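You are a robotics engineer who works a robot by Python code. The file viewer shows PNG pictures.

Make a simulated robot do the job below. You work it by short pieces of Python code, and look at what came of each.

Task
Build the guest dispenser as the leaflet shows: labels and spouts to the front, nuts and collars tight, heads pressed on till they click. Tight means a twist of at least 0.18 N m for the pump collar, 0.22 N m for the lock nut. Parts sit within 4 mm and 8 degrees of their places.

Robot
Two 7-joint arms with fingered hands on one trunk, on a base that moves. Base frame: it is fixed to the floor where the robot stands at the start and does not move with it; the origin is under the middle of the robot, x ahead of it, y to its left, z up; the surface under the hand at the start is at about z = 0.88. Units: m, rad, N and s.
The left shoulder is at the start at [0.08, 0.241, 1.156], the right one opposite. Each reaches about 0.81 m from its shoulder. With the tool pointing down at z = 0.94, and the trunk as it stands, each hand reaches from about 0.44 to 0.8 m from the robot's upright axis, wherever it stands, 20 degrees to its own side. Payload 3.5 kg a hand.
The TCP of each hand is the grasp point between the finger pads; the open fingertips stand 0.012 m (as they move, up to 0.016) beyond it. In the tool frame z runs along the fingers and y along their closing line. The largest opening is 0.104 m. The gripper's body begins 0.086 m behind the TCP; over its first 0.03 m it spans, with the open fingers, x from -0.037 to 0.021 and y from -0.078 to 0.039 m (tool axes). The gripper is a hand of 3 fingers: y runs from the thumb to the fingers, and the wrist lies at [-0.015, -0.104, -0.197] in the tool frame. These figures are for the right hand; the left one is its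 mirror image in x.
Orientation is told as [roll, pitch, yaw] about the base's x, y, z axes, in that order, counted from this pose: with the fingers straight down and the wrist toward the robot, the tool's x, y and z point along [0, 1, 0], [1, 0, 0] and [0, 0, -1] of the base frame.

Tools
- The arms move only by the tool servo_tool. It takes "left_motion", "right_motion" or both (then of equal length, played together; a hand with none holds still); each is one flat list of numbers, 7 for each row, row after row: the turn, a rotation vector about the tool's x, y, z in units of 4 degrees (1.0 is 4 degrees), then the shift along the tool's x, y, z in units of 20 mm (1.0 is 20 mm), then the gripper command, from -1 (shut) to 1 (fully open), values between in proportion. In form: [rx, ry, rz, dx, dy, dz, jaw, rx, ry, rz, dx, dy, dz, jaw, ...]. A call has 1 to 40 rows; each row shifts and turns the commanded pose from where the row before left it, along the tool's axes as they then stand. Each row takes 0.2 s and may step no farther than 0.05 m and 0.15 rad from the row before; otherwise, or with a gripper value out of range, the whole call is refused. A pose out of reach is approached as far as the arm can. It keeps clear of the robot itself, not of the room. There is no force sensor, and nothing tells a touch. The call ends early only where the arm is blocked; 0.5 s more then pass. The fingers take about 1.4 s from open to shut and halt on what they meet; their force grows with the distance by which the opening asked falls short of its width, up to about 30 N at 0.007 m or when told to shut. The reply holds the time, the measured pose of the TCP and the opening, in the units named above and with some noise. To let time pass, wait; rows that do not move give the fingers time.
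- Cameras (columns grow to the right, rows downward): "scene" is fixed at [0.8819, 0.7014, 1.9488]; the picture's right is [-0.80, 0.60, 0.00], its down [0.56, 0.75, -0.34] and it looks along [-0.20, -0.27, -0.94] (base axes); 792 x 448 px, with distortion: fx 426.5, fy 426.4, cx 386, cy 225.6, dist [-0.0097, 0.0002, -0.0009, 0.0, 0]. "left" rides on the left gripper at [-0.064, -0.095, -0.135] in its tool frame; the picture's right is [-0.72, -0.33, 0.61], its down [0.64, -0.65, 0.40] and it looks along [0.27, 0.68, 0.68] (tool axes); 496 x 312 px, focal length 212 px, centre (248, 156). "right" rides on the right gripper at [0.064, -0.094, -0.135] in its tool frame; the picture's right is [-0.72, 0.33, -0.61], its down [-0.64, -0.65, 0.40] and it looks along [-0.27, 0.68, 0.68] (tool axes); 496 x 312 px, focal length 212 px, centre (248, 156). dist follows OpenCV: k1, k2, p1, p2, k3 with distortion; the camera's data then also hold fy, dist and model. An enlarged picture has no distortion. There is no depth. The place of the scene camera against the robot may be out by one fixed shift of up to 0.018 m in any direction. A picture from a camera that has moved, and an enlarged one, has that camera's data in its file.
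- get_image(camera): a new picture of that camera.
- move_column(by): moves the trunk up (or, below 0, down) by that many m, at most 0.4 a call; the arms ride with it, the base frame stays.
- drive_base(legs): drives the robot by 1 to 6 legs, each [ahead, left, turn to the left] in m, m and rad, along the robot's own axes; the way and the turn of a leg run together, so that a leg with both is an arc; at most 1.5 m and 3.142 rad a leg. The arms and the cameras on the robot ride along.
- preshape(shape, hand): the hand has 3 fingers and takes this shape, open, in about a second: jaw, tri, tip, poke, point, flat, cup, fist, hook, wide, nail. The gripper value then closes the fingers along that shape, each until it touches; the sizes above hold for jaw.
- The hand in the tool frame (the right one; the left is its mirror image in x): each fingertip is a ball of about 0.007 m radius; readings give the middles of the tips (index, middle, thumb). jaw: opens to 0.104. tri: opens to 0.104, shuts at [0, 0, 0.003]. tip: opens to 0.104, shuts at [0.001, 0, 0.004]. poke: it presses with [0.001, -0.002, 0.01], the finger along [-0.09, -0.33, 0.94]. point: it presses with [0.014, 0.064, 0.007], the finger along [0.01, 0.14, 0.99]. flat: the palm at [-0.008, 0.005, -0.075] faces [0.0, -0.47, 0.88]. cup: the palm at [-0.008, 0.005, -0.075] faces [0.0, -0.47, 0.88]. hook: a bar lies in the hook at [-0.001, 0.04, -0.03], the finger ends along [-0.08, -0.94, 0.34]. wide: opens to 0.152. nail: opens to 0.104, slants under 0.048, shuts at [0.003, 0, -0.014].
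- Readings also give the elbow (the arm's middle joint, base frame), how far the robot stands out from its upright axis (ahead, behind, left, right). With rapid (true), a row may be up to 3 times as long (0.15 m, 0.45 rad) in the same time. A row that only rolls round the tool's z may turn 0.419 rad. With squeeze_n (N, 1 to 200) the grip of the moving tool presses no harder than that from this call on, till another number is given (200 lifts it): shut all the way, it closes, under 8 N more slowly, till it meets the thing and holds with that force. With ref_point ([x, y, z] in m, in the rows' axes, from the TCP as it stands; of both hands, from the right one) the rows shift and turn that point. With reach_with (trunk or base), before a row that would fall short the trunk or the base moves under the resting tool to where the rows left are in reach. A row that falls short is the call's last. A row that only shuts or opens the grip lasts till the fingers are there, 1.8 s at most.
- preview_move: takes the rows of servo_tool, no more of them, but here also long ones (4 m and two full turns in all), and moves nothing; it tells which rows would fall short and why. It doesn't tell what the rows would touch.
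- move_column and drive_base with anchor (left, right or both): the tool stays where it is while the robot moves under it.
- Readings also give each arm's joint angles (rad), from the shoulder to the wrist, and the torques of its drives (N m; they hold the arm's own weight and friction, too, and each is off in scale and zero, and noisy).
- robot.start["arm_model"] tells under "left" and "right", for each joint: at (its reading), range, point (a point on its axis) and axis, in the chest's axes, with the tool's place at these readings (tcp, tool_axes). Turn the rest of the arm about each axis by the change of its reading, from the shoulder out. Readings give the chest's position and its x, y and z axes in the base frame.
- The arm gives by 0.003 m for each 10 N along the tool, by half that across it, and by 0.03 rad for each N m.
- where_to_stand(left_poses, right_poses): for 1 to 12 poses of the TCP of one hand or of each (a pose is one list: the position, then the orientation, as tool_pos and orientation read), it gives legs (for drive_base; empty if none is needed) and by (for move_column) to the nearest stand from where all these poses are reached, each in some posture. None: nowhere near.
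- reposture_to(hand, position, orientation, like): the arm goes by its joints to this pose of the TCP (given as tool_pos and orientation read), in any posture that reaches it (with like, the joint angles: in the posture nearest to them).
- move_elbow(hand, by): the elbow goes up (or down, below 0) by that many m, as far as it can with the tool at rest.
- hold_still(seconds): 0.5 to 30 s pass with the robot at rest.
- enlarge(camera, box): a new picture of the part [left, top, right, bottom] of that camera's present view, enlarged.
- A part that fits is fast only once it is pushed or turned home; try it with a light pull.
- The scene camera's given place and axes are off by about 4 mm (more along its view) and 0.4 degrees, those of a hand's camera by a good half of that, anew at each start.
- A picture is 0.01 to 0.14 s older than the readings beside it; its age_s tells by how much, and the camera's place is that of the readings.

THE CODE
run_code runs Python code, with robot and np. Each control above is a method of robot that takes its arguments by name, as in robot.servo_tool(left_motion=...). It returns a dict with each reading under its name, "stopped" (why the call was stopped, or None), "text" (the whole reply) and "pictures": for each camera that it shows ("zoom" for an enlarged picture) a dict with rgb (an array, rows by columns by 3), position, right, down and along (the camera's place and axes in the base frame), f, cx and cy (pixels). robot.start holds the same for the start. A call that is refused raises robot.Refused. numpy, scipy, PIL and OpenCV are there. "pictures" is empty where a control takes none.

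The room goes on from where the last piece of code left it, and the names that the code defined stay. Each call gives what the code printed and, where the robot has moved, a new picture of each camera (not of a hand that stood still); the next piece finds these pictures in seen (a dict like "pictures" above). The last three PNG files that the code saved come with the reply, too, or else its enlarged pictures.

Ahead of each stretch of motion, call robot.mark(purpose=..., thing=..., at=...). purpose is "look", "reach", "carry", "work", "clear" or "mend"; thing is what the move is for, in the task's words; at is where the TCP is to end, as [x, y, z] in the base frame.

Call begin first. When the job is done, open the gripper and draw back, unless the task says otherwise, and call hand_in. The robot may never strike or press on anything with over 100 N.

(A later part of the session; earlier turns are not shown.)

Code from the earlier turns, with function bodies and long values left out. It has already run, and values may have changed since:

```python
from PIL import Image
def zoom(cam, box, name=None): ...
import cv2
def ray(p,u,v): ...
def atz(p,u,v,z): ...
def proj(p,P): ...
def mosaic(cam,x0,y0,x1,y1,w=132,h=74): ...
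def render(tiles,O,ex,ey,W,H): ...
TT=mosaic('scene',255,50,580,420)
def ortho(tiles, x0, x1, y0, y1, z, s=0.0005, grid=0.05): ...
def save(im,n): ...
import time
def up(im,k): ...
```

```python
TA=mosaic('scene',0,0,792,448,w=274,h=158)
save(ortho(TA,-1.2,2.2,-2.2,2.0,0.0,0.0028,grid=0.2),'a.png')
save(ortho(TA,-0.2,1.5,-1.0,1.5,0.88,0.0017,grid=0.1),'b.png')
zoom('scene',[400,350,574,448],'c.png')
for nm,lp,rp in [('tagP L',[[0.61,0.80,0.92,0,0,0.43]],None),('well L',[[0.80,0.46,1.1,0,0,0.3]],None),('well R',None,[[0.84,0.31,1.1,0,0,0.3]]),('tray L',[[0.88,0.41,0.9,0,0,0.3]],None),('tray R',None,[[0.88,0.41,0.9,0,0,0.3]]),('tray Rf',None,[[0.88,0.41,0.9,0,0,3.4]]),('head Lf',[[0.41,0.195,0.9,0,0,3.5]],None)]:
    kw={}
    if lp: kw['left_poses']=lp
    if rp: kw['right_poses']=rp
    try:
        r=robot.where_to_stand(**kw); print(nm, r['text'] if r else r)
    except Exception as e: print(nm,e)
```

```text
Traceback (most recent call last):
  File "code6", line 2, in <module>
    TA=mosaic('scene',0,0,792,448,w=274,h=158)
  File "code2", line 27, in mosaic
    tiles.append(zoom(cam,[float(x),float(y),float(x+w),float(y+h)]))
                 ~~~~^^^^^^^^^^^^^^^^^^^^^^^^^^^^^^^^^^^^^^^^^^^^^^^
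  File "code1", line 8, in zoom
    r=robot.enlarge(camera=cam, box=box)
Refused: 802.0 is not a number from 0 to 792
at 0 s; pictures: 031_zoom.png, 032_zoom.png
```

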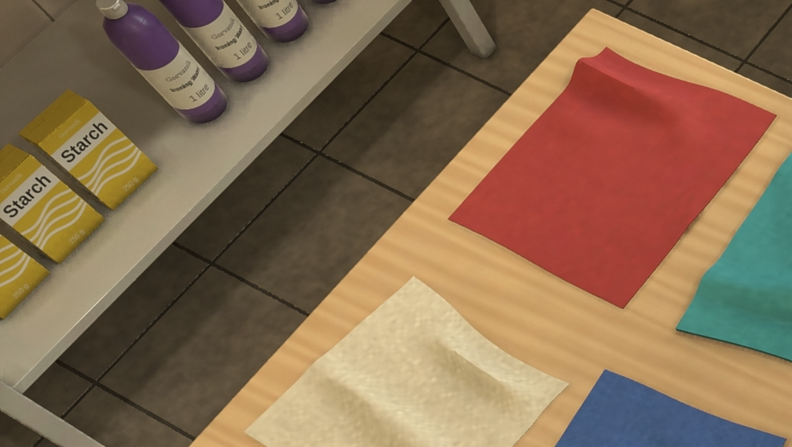

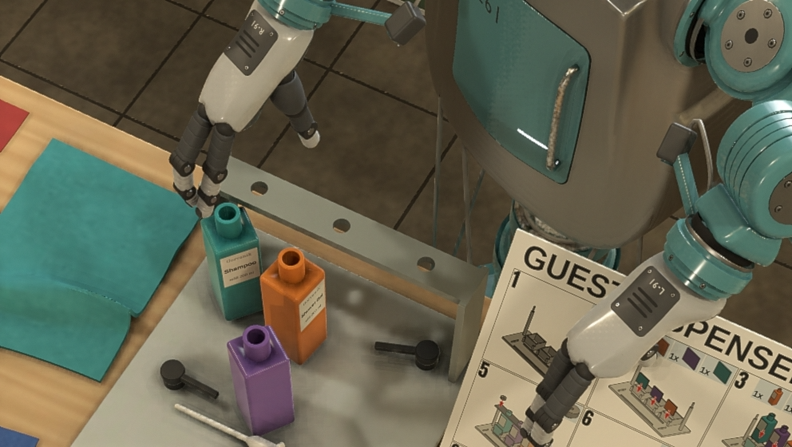

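```python
def mosaic(cam,x0,y0,x1,y1,w=132,h=74):
    Wd,Hd=(792,448) if cam=='scene' else (496,312)
    tiles=[]
    for y in np.arange(y0,y1-10,h-10):
        for x in np.arange(x0,x1-10,w-10):
            xx=min(x,Wd-w);yy=min(y,Hd-h)
            tiles.append(zoom(cam,[float(xx),float(yy),float(xx+w),float(yy+h)]))
    return tiles
TA=mosaic('scene',0,0,792,448,w=274,h=158)
save(ortho(TA,-1.2,2.2,-2.2,2.0,0.0,0.0028,grid=0.2),'a.png')
save(ortho(TA,-0.2,1.5,-1.0,1.5,0.88,0.0017,grid=0.1),'b.png')
zoom('scene',[400,350,574,448],'c.png')
for nm,lp,rp in [('tagP L',[[0.61,0.80,0.92,0,0,0.43]],None),('well L',[[0.80,0.46,1.1,0,0,0.3]],None),('well R',None,[[0.84,0.31,1.1,0,0,0.3]]),('tray L',[[0.88,0.41,0.9,0,0,0.3]],None),('tray R',None,[[0.88,0.41,0.9,0,0,0.3]]),('tray Rf',None,[[0.88,0.41,0.9,0,0,3.1]]),('head Lf',[[0.41,0.195,0.9,0,0,3.1]],None)]:
    kw={}
    if lp: kw['left_poses']=lp
    if rp: kw['right_poses']=rp
    try:
        r=robot.where_to_stand(**kw); print(nm, r['text'] if r else r)
    except Exception as e: print(nm,e)
```

```text
tagP L legs: [[-0.075, 0.375, 0.0], [0.0, 0.0, -0.262]]
by: -0.1
well L legs: [[0.075, 0.075, 0.0], [0.0, 0.0, -0.524]]
by: 0.0
well R legs: [[0.075, 0.075, 0.0], [0.0, 0.0, 1.571]]
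by: 0.0
tray L legs: [[0.075, 0.075, 0.0], [0.0, 0.0, -0.524]]
by: -0.1
tray R legs: [[0.075, 0.075, 0.0], [0.0, 0.0, 1.571]]
by: -0.1
tray Rf legs: [[1.125, 0.6, 0.0]]
by: 0.0
head Lf legs: []
by: 0.0
at 0 s; pictures: scene, a.png, b.png, c.png
```

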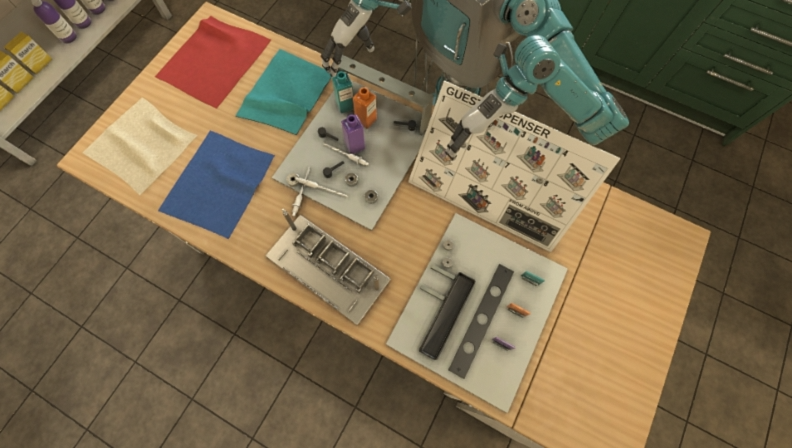

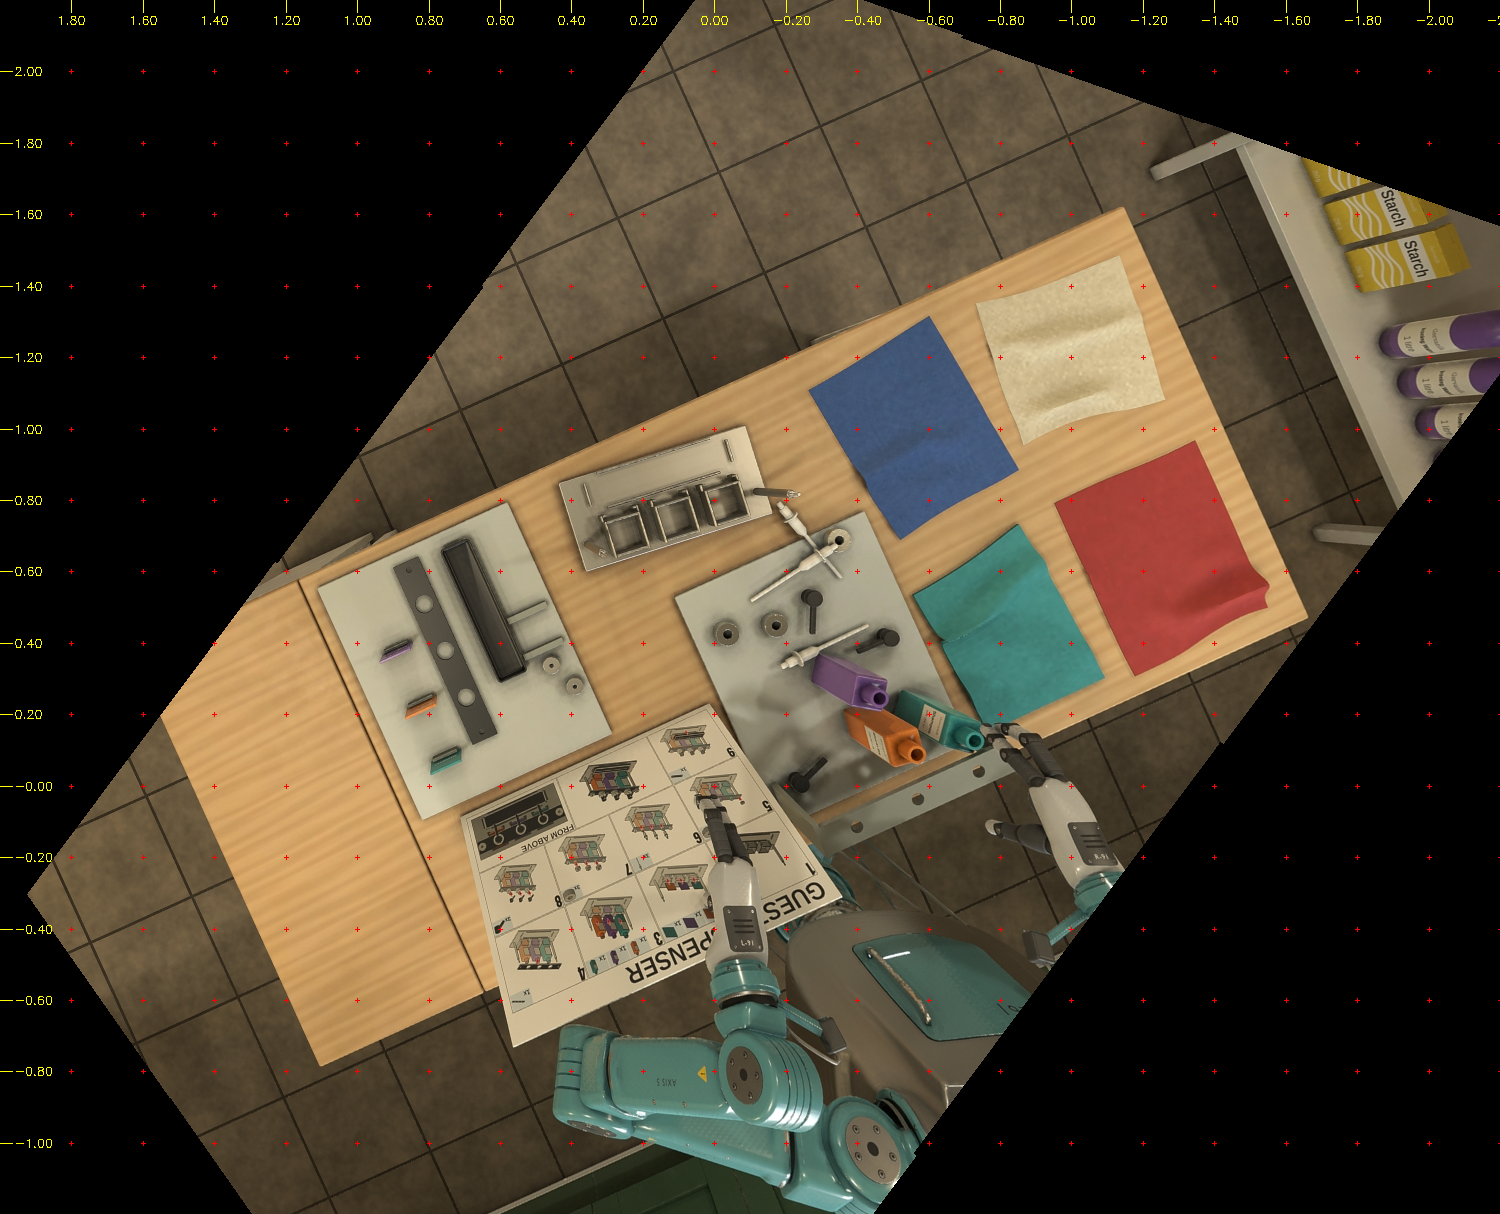

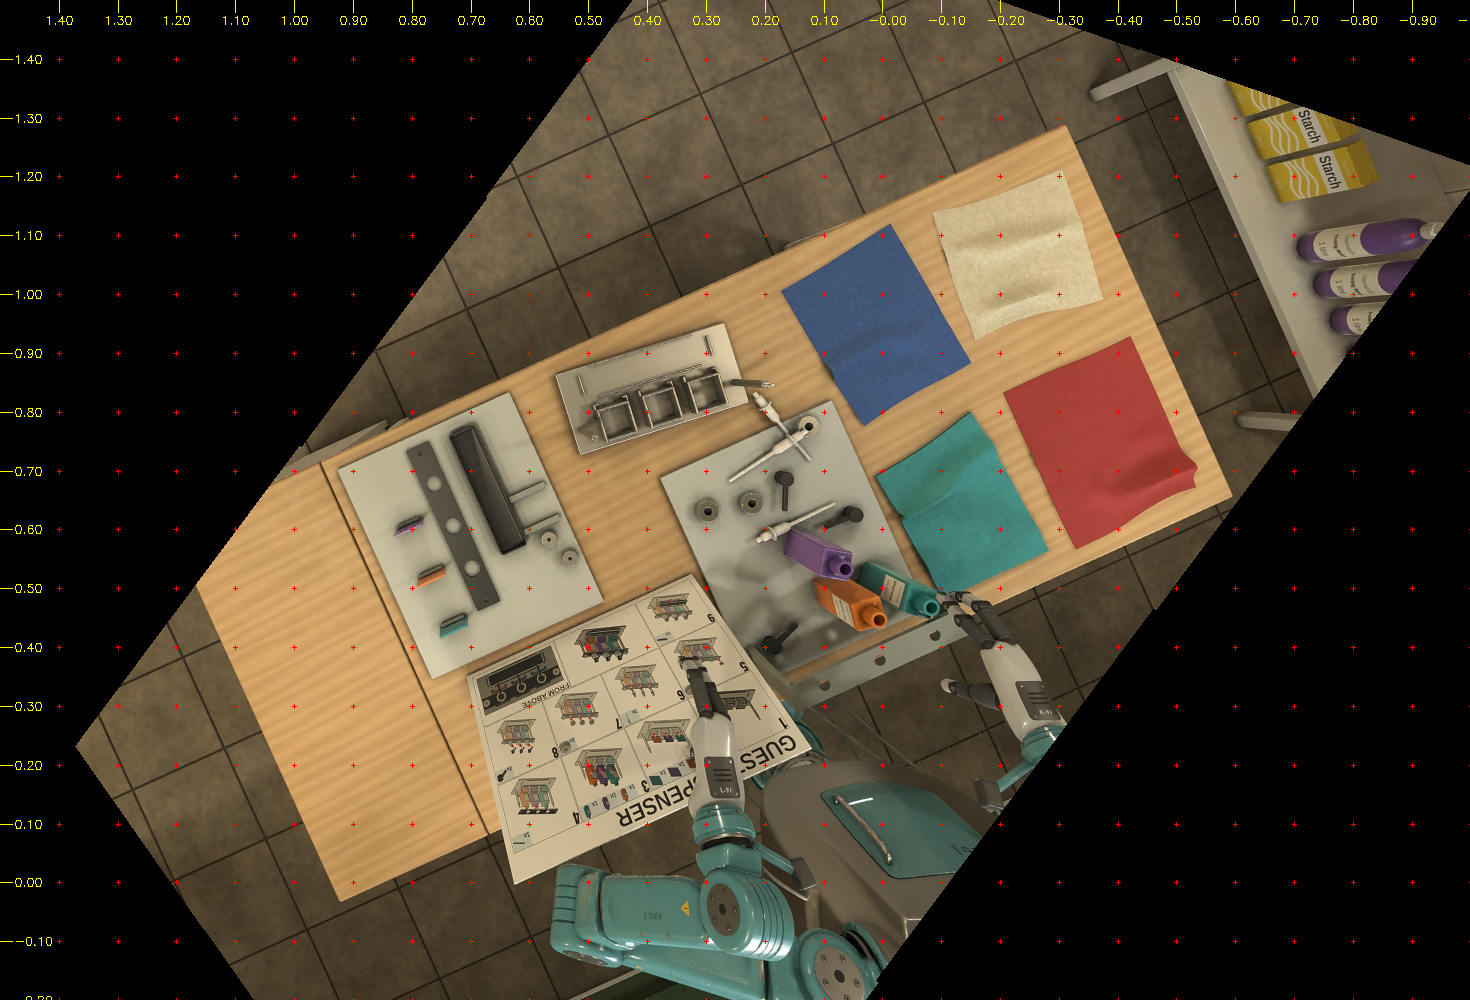

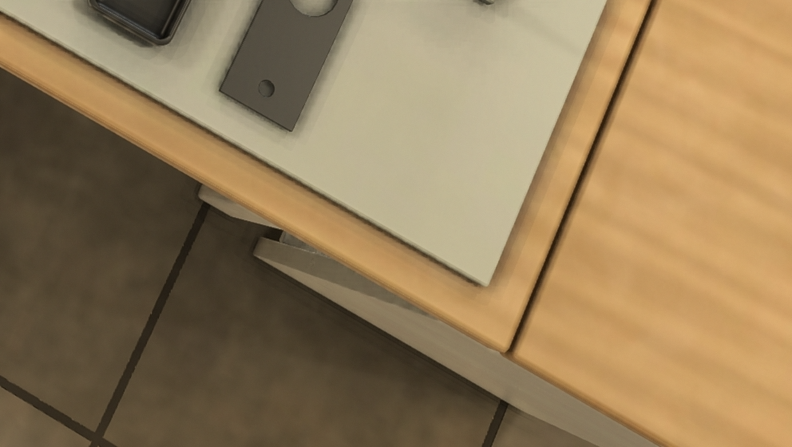

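```python
TL_=mosaic('left',0,0,496,312,w=172,h=111)
TR_=mosaic('right',0,0,496,312,w=172,h=111)
th=np.radians(24.5); nT=np.array([np.cos(th),np.sin(th),0]); uT=np.array([-np.sin(th),np.cos(th),0])
def render(tiles,O,ex,ey,W,H):
    uu,vv=np.meshgrid(np.arange(W),np.arange(H))
    P=O+uu.reshape(-1,1)*ex+vv.reshape(-1,1)*ey
    acc=np.zeros((H,W,3));wt=np.zeros((H,W))
    for t in tiles:
        q=proj(t,P).astype(np.float32); q[((P-t['position'])@t['along'])<=1e-3]=-1e4
        q=q.clip(-1e4,1e4)
        mx=q[:,0].reshape(H,W).copy(); my=q[:,1].reshape(H,W).copy()
        h,w=t['rgb'].shape[:2]
        m=np.clip(np.minimum(np.minimum(mx,w-1-mx),np.minimum(my,h-1-my)),0,30)
        if m.max()==0: continue
        acc+=cv2.remap(t['rgb'],mx,my,cv2.INTER_CUBIC)*m[...,None]; wt+=m
    return (acc/np.maximum(wt,1e-6)[...,None]).clip(0,255).astype(np.uint8)
def orthoT(tiles,n0,n1,u0,u1,z,s,grid,O=np.zeros(3),nT=nT,uT=uT,fmt='%.2f'):
    W=int((u1-u0)/s);H=int((n1-n0)/s)
    im=render(tiles,O+n1*nT+u1*uT+np.array([0,0,z]),-s*uT,-s*nT,W,H).copy()
    if grid:
      for x in np.arange(np.ceil(n0/grid)*grid,n1,grid):
        v=int(round((n1-x)/s)); cv2.putText(im,fmt%x,(2,v+4),0,0.4,(255,255,0),1)
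        for y in np.arange(np.ceil(u0/grid)*grid,u1,grid):
            u=int(round((u1-y)/s)); cv2.drawMarker(im,(u,v),(255,0,0),cv2.MARKER_CROSS,5)
      for y in np.arange(np.ceil(u0/grid)*grid,u1,grid):
        u=int(round((u1-y)/s)); cv2.putText(im,fmt%y,(u-14,14),0,0.4,(255,255,0),1)
    return im
save(orthoT(TL_,-1,5,-3,4,0,0.006,0.5),'a.png')
save(orthoT(TR_,-1,5,-4,3,0,0.006,0.5),'b.png')
save(orthoT(TA,-1.5,2.6,-2.6,2.2,0,0.004,0.5),'c.png')
```

```text
at 0 s; pictures: a.png, b.png, c.png
```

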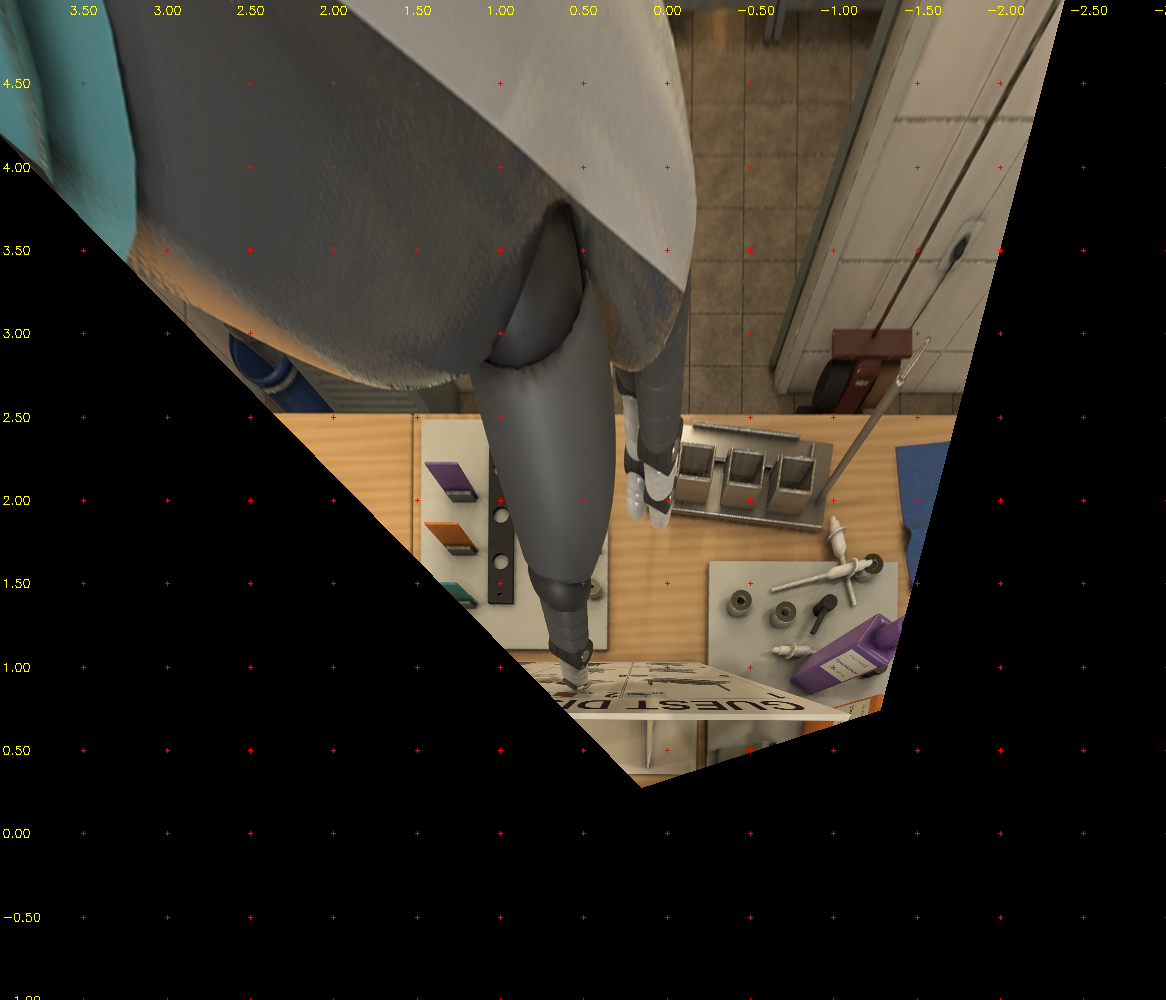

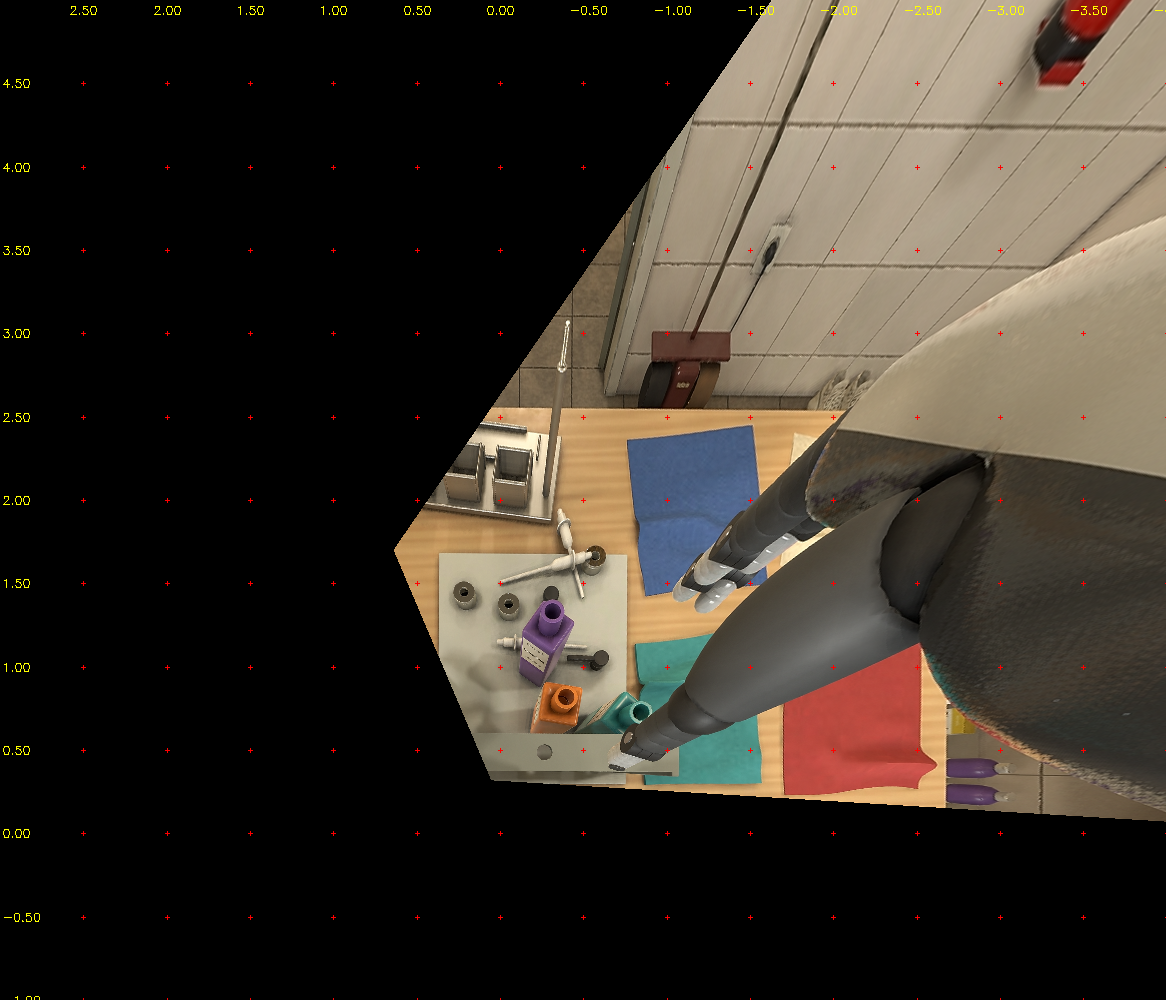

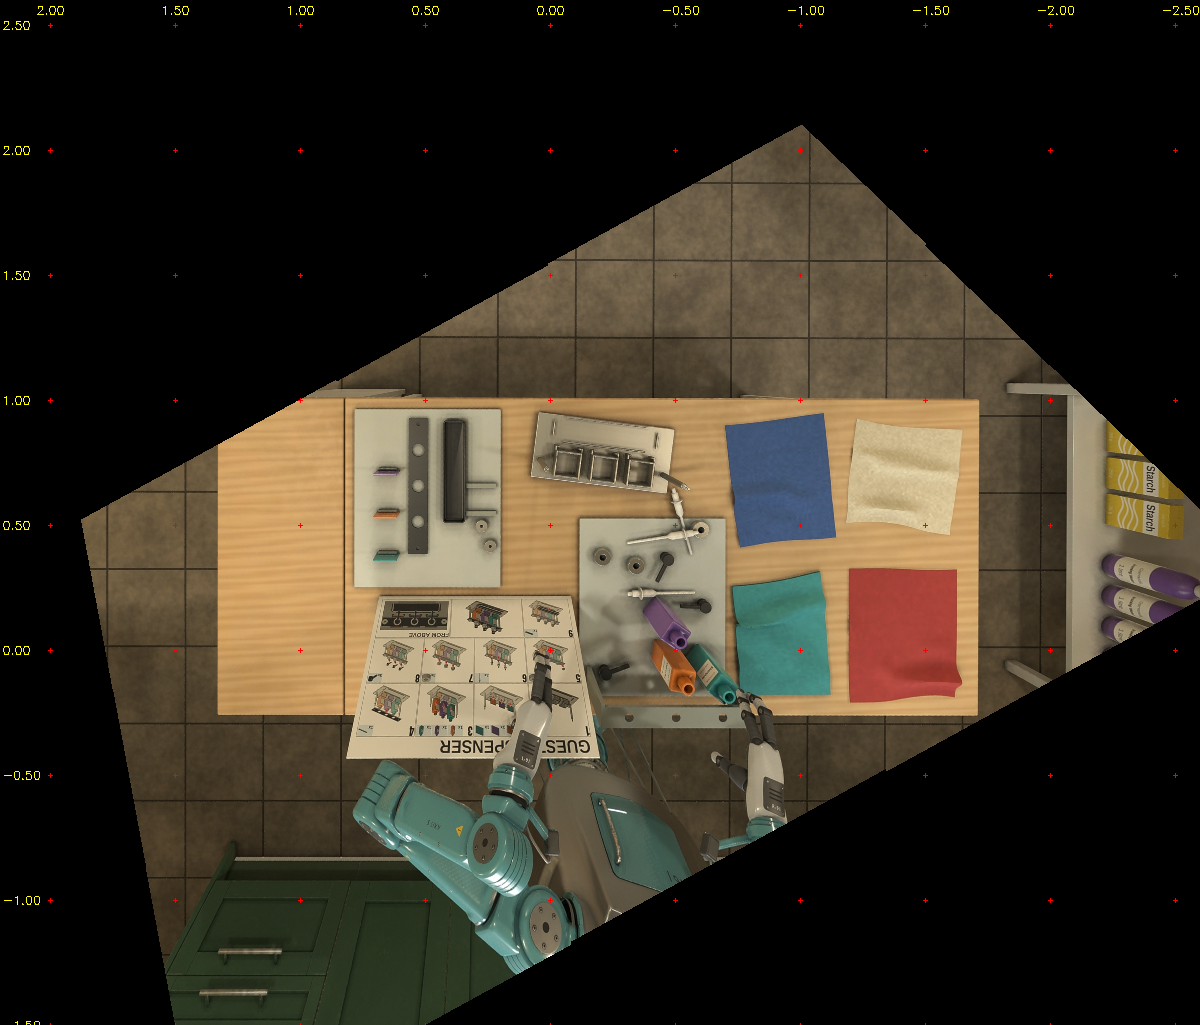

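```python
from scipy.spatial.transform import Rotation as Rot
from scipy.optimize import least_squares
AM=robot.start['arm_model']
R0=np.array([[0,1,0],[1,0,0],[0,0,-1.]]).T
def ori2R(o): return Rot.from_euler('xyz',o).as_matrix()@R0
def R2ori(R): return Rot.from_matrix(R@R0.T).as_euler('xyz')
def Rz(a): return Rot.from_euler('z',a,degrees=True).as_matrix()
def Rax(v,a): v=np.array(v,float); return Rot.from_rotvec(v/np.linalg.norm(v)*np.radians(a)).as_matrix()
def down(yaw): return Rz(yaw)@R0
def rod(a,t):
    K=np.array([[0,-a[2],a[1]],[a[2],0,-a[0]],[-a[1],a[0],0]]); return np.eye(3)+np.sin(t)*K+(1-np.cos(t))*K@K
MOD={h:dict(at=np.array(AM[h]['at']),rng=np.array(AM[h]['range']),pt=np.array(AM[h]['point']),ax=np.array([np.array(a)/np.linalg.norm(a) for a in AM[h]['axis']]),tcp=np.array(AM[h]['tcp']),R=Rot.from_matrix(np.array(AM[h]['tool_axes']).T).as_matrix()) for h in AM}
def fk(h,q):
    m=MOD[h];R=np.eye(3);t=np.zeros(3);pts=[];axs=[]
    for i in range(7):
        pts.append(R@m['pt'][i]+t);axs.append(R@m['ax'][i])
        Ri=rod(m['ax'][i],q[i]-m['at'][i]); t=R@(m['pt'][i]-Ri@m['pt'][i])+t; R=R@Ri
    return R@m['tcp']+t,R@m['R'],np.array(pts),np.array(axs)
def jac(h,q):
    p,R,pts,axs=fk(h,q); return p,R,np.vstack([np.cross(axs,p-pts).T,axs.T]),pts
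def ik(h,p,R,q0,iters=60,center=0.0):
    q=np.array(q0,float);lo,hi=MOD[h]['rng'].T; lo=lo+0.03;hi=hi-0.03
    for it in range(iters):
        pc,Rc,J,_=jac(h,q); e=np.r_[p-pc,0.3*Rot.from_matrix(R@Rc.T).as_rotvec()]; J=J*np.array([1,1,1,.3,.3,.3])[:,None]
        if np.linalg.norm(e)<2e-5 and (center==0 or it>25): break
        w=np.ones(7)
        for _ in range(3):
            Jw=J*w; Ji=(Jw.T@np.linalg.inv(Jw@Jw.T+1e-4*np.eye(6)))*w[:,None]; dq=Ji@e
            if center and it<=25:
                g=-((q-(lo+hi)/2)/((hi-lo)/2))**3*center*w; dq+=g-Ji@(J@g)
            bad=((q<=lo+1e-6)&(dq<0))|((q>=hi-1e-6)&(dq>0))
            if not (bad&(w>0)).any(): break
            w[bad]=0
        dq*=min(1,0.4/max(np.abs(dq).max(),1e-9)); q=np.clip(q+dq,lo,hi)
    pc,Rc,_,_=fk(h,q); return q,np.linalg.norm(np.r_[p-pc,0.3*Rot.from_matrix(R@Rc.T).as_rotvec()])
for h in MOD:
    p,R,pts,axs=fk(h,np.zeros(7)); print(h,p.round(3));print(R.round(3));print(pts.round(3));print(axs.round(3))
    for q4 in (0.035,0.2,0.4,1,2.5):
        pts=fk(h,[0,0,0,q4,0,0,0])[2]; print(q4,np.linalg.norm(pts[5]-pts[1]))
```

```text
left [-0.015  0.225 -0.801]
[[ 0.     0.799 -0.602]
 [ 1.    -0.     0.   ]
 [ 0.    -0.602 -0.799]]
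[[ 0.02   0.174  0.   ]
 [ 0.02   0.24   0.   ]
 [ 0.02   0.24  -0.091]
 [ 0.049  0.24  -0.302]
 [ 0.02   0.241 -0.391]
 [ 0.02   0.241 -0.58 ]
 [ 0.02   0.24  -0.635]]
[[ 0. -1.  0.]
 [ 1.  0.  0.]
 [-0.  0.  1.]
 [-0. -1. -0.]
 [-0. -0.  1.]
 [-0. -1. -0.]
 [-0.  0.  1.]]
0.035 0.5810629677088527
0.2 0.5829855317779308
0.4 0.580008351969599
1 0.5367703609087873
2.5 0.2384419165934744
right [-0.015 -0.225 -0.8  ]
[[-0.     0.799 -0.602]
 [ 1.     0.    -0.   ]
 [ 0.    -0.602 -0.799]]
[[ 0.02  -0.174  0.   ]
 [ 0.02  -0.24   0.   ]
 [ 0.02  -0.241 -0.09 ]
 [ 0.049 -0.24  -0.302]
 [ 0.02  -0.24  -0.391]
 [ 0.02  -0.24  -0.58 ]
 [ 0.02  -0.24  -0.635]]
[[ 0. -1.  0.]
 [-1.  0. -0.]
 [ 0.  0. -1.]
 [ 0. -1. -0.]
 [-0. -0. -1.]
 [ 0. -1. -0.]
 [-0. -0. -1.]]
0.035 0.580908652106628
0.2 0.5828464382349547
0.4 0.5798890068450171
1 0.5367168292979329
2.5 0.23856280378937136
at 0 s; pictures: none, as the robot has not moved
```

```python
def side(*ims):
    H=max(i.shape[0] for i in ims)
    return np.hstack([np.pad(i,((0,H-i.shape[0]),(0,4),(0,0))) for i in ims])
save(side(*[orthoT(t,0.36,0.82,-0.28,0.12,0.884,0.0007,0.05) for t in (TT,TR_,TL_)]),'a.png')
save(side(*[orthoT(t,0.36,0.82,-0.28,0.12,1.02,0.0007,0.05) for t in (TT,TR_,TL_)]),'b.png')
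```

```text
at 0 s; pictures: a.png, b.png
```

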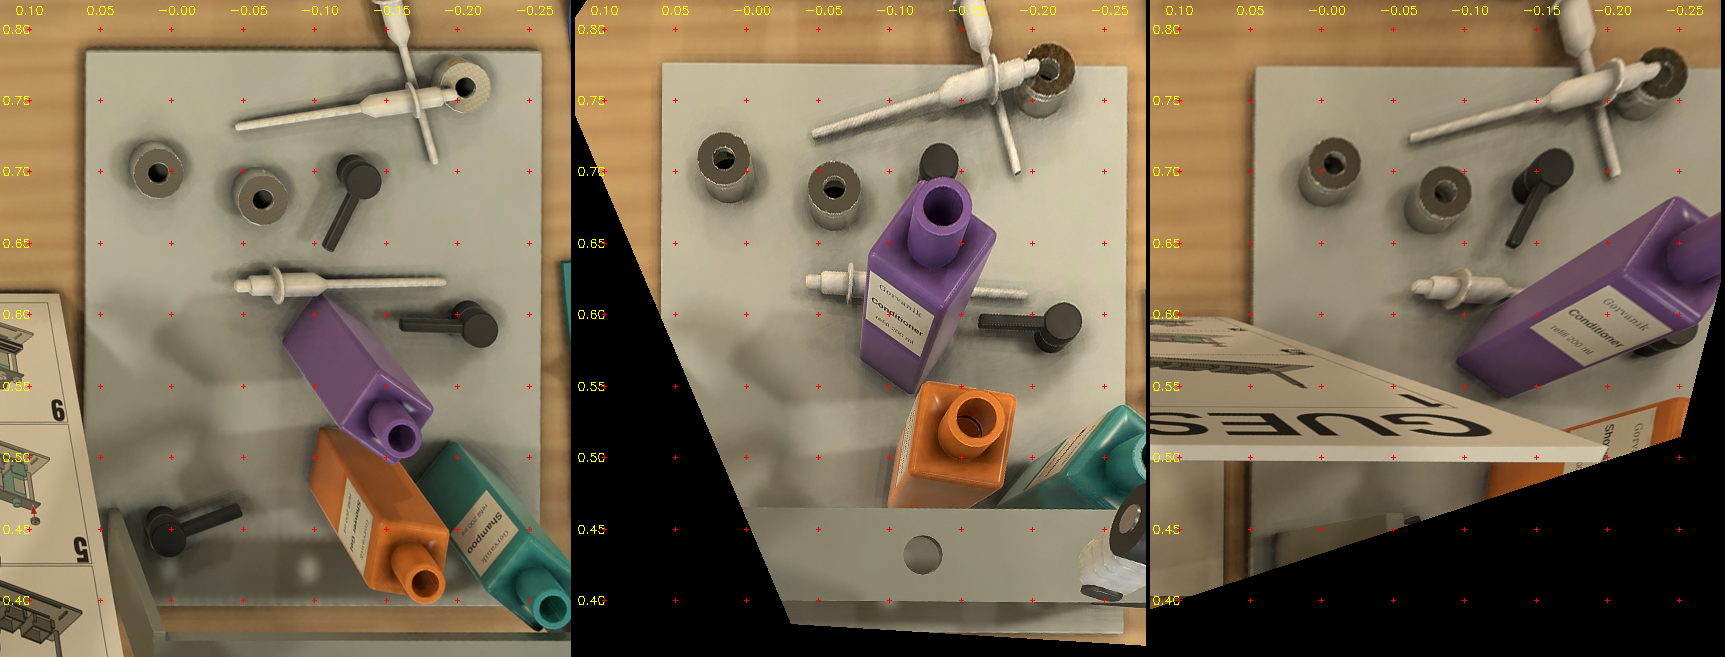

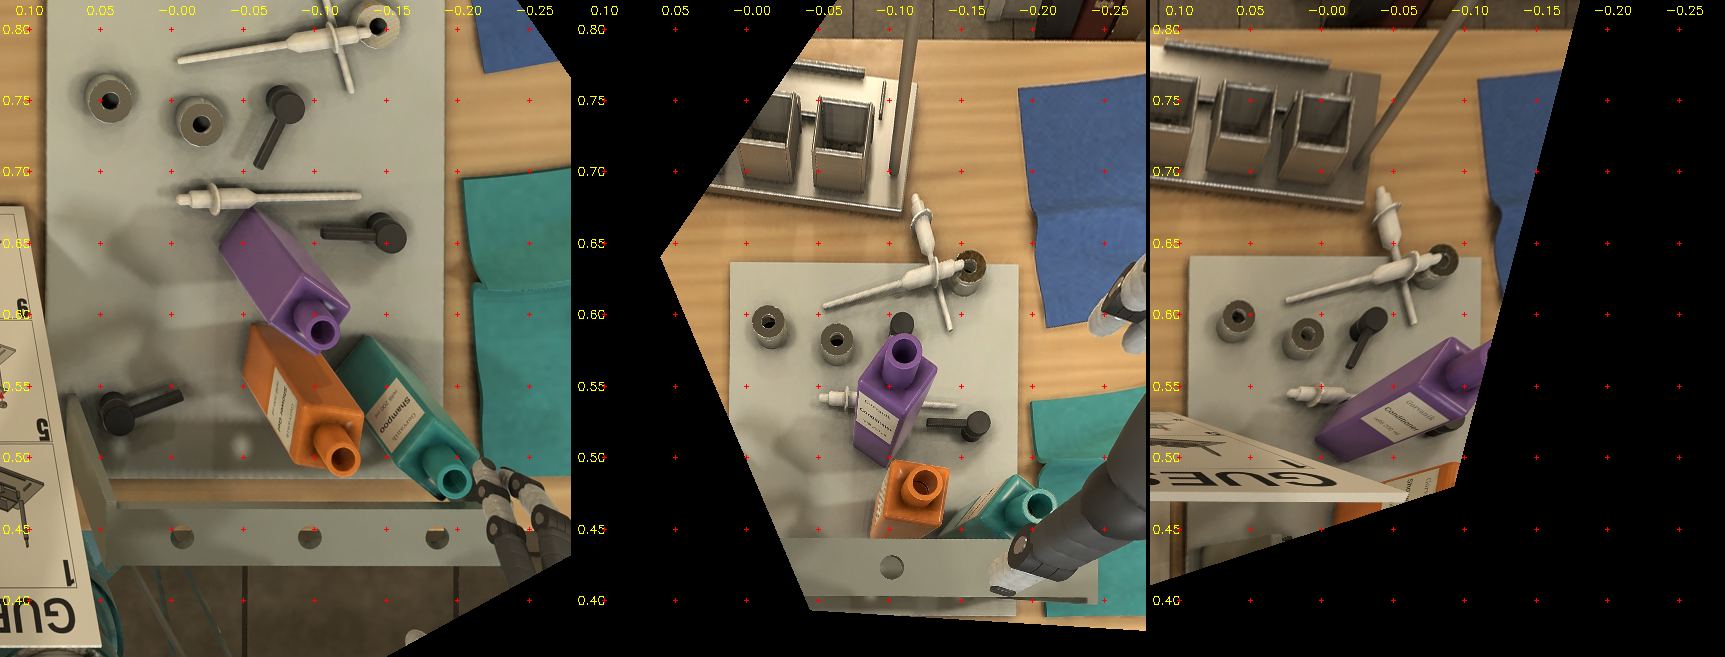

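```python
ST=dict(robot.start)
LOG=[]
def upd(r,show=True):
    global ST
    ST=r; LOG.append({k:v for k,v in r.items() if k not in('pictures','text')})
    if show:
        print('t',r['time_s'],'stopped',r['stopped'],'base',r['robot x, y, heading'],'chest',r['chest position'],round(float(np.arcsin(r['chest axes'][2][0])),3))
        for h in ('left','right'): print(' ',h,r[h+'_tool_pos'],r[h+'_orientation'],'w',r[h+'_grip_width'],'q',r[h+'_joint angles'],'el',r[h+'_elbow'])
    return r
SHOTS={'s0':dict(scene=TT,left=TL_,right=TR_,st=dict(robot.start))}
robot.mark(purpose='reach',thing='colour tags (lift the hands clear for the drive to the front of the table)',at=[0.494,0.044,1.206])
r=upd(robot.move_column(by=0.10)); print(r['text'])
```

```text
t 1.8 stopped None base [0.0023, -0.0013, 0.001] chest [0.0327, 0.0008, 1.2584] 0.09
  left [0.41, 0.3937, 1.2074] [0.001, 0.003, 0.002] w 0.1034 q [0.969, 1.339, -0.209, 2.1, 1.391, -1.712, 0.569] el [0.1267, 0.5335, 1.2308]
  right [0.4952, 0.0439, 1.2052] [0.001, 0.001, 0.0] w 0.1036 q [2.009, 0.099, -1.497, 1.539, -1.868, 1.602, -1.717] el [0.3346, -0.2429, 1.3619]
time_s: 1.8
left_tool_pos: [0.41, 0.3937, 1.2074]
left_orientation: [0.001, 0.003, 0.002]
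left_grip_width: 0.1034
left_shape: jaw
left_fingertips: [[-0.0055, 0.058, 0.003], [0.0113, 0.0586, 0.0039], [-0.0003, -0.0592, 0.002]]
left_joint angles: [0.969, 1.339, -0.209, 2.1, 1.391, -1.712, 0.569]
left_joint torques: [6.93, 8.39, 6.78, -0.86, -0.21, 0.26, 0.03]
left_elbow: [0.1267, 0.5335, 1.2308]
right_tool_pos: [0.4952, 0.0439, 1.2052]
right_orientation: [0.001, 0.001, 0.0]
right_grip_width: 0.1036
right_shape: jaw
right_fingertips: [[0.0062, 0.058, 0.0027], [-0.011, 0.0591, 0.0041], [0.0004, -0.0591, 0.0018]]
right_joint angles: [2.009, 0.099, -1.497, 1.539, -1.868, 1.602, -1.717]
right_joint torques: [13.46, 2.01, 5.07, -2.23, -0.44, -0.01, -0.05]
right_elbow: [0.3346, -0.2429, 1.3619]
trunk travel left (down, up): [-0.354, 0.4]
robot x, y, heading: [0.0023, -0.0013, 0.001]
stands out: [0.571, 0.24, 0.604, 0.305]
chest position: [0.0327, 0.0008, 1.2584]
chest axes: [[0.996, 0.0, -0.0894], [0.0, 1.0, -0.0001], [0.0894, 0.0001, 0.996]]
at 2 s; pictures: scene, right, left
```

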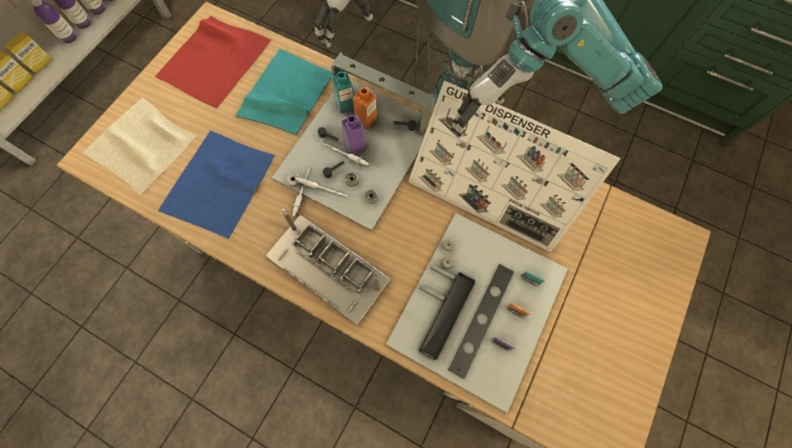

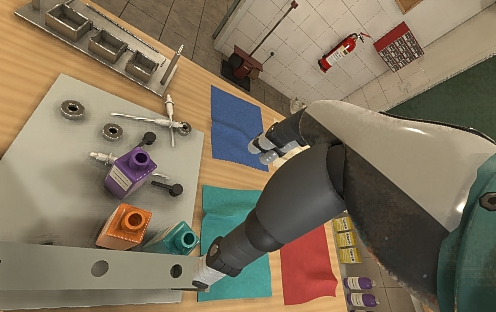

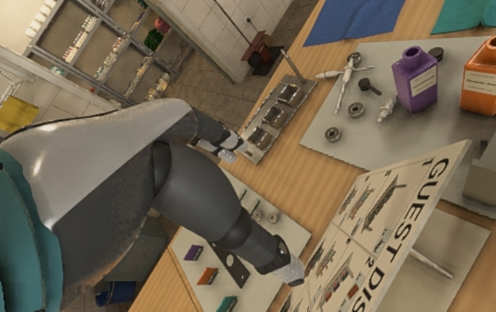

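```python
def shot(name,cams=('left','right'),k=3):
    d=dict(st=dict(ST))
    for c in cams:
        if c=='scene': d[c]=mosaic('scene',255,50,580,420)
        else: d[c]=mosaic(c,0,0,496,312,w=172,h=111)
    SHOTS[name]=d; return d
t0=time.time(); d=shot('s1',('left','right','scene')); print(time.time()-t0)
for t in d['left'][:4]: print(t['position'],t['along'],t['f'],t['cx'],t['cy'],t['rgb'].shape,t['age_s'])
for i in range(3):
    r=robot.get_image(camera='left'); print(r.keys()) if i==0 else None; print(r['pictures']['left']['position'], r.get('left_tool_pos'), r.get('left_joint torques'))
save(side(*[orthoT(t,0.36,1.06,-0.3,0.56,0.89,0.001,0.05) for t in (d['right'],d['left'])]),'a.png')
zoom('scene',[410,85,542,159],'b.png')
```

```text
19.65209174156189
[0.316  0.3284 1.3441] [ 0.6821  0.2695 -0.6799] 595.0 697.1 438.5 (312, 496, 3) 0.101
[0.316  0.3284 1.3441] [ 0.6821  0.2695 -0.6799] 595.0 248.0 438.5 (312, 496, 3) 0.101
[0.316  0.3284 1.3441] [ 0.6821  0.2695 -0.6799] 595.0 -201.1 438.5 (312, 496, 3) 0.101
[0.316  0.3284 1.3441] [ 0.6821  0.2695 -0.6799] 595.0 697.1 154.6 (312, 496, 3) 0.101
dict_keys(['stopped', 'text', 'taken', 'pictures'])
[0.316  0.3284 1.3441] None None
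[0.316  0.3284 1.3441] None None
[0.316  0.3284 1.3441] None None
at 2 s; pictures: a.png, b.png
```

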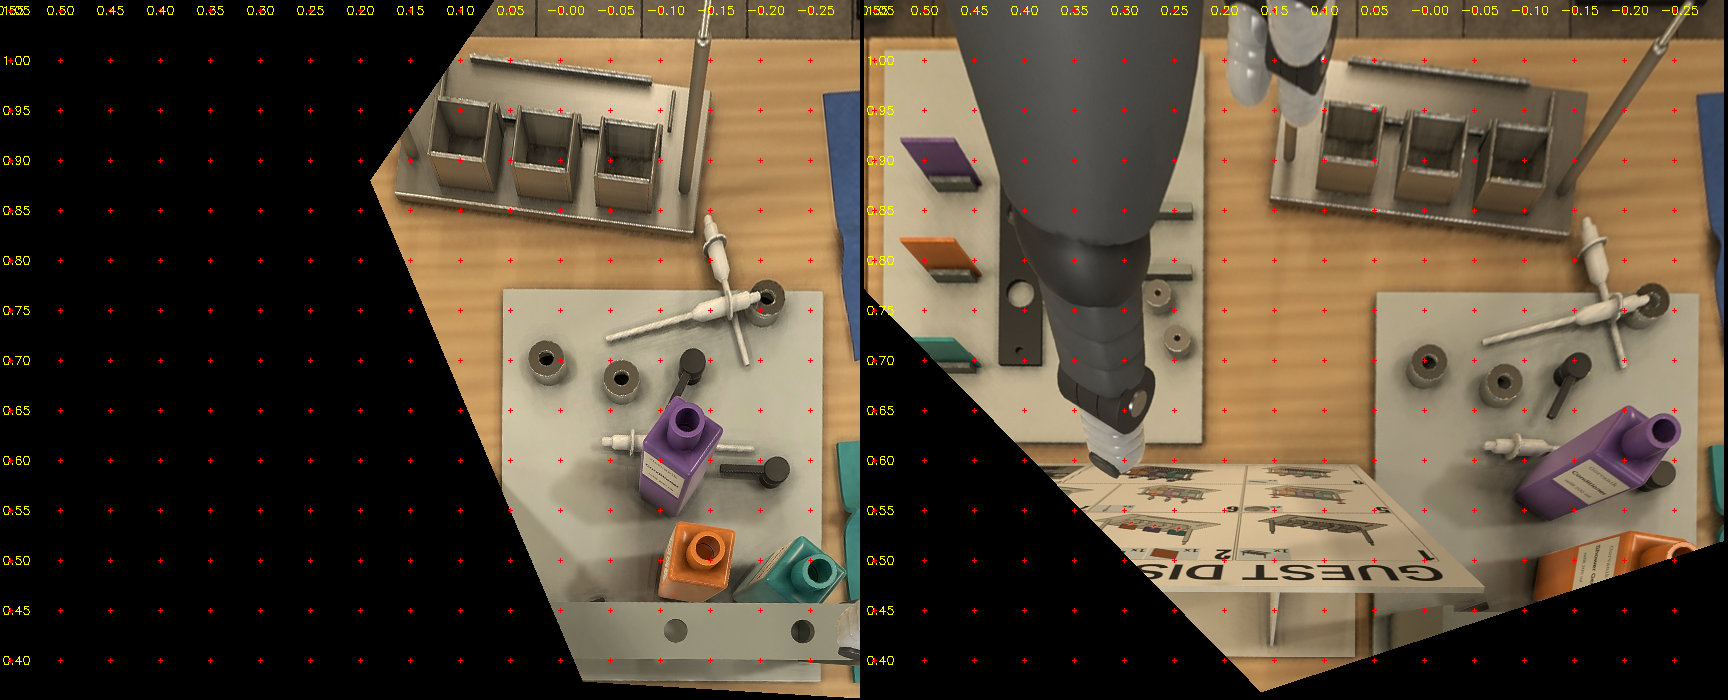

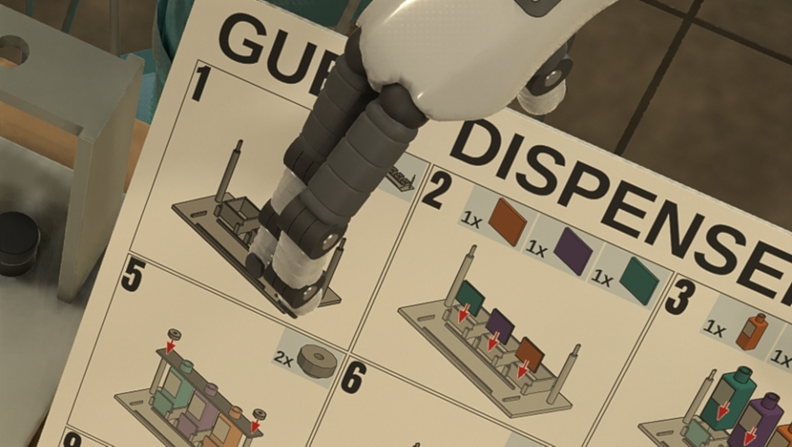

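```python
def T2B(n,u,z=0.): return n*nT+u*uT+np.array([0,0,z])
def B2T(p): p=np.array(p,float); return np.array([p@nT,p@uT,p[2]])
def baseT():
    x,y,h=ST['robot x, y, heading']; p=B2T([x,y,0]); return p[0],p[1],np.degrees(h)-24.5
def leg_to(a,b):
    t=np.radians((b[2]-a[2]+180)%360-180); d=Rz(-a[2])[:2,:2]@np.array([b[0]-a[0],b[1]-a[1]])
    V=np.eye(2) if abs(t)<1e-6 else np.array([[np.sin(t),-(1-np.cos(t))],[1-np.cos(t),np.sin(t)]])/t
    v=np.linalg.solve(V,d); return [float(v[0]),float(v[1]),float(t)]
lg=leg_to(baseT(),(-0.05,-0.68,0)); print(lg)
robot.mark(purpose='reach',thing='colour tags (drive round to the front of the table)',at=list(map(float,T2B(0.9,0.26,1.2))))
r=upd(robot.drive_base(legs=[lg])); print(baseT(), r['stands out'])
```

```text
[0.09382059207197364, -0.678548014518338, 0.4266056667386107]
t 6.1 stopped None base [0.2344, -0.6289, 0.44] chest [0.2644, -0.6147, 1.2585] 0.081
  left [0.4424, -0.0994, 1.2089] [0.002, 0.004, 0.438] w 0.1034 q [0.97, 1.337, -0.211, 2.101, 1.389, -1.716, 0.571] el [0.1249, -0.0905, 1.2293]
  right [0.6646, -0.3791, 1.2063] [-0.001, 0.0, 0.436] w 0.1036 q [2.009, 0.099, -1.497, 1.541, -1.868, 1.604, -1.716] el [0.645, -0.7082, 1.3645]
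(np.float64(-0.04750565841304701), np.float64(-0.6694787393328805), np.float64(0.7101429857562209)) [0.57, 0.24, 0.605, 0.305]
at 6 s; pictures: scene, right, left
```

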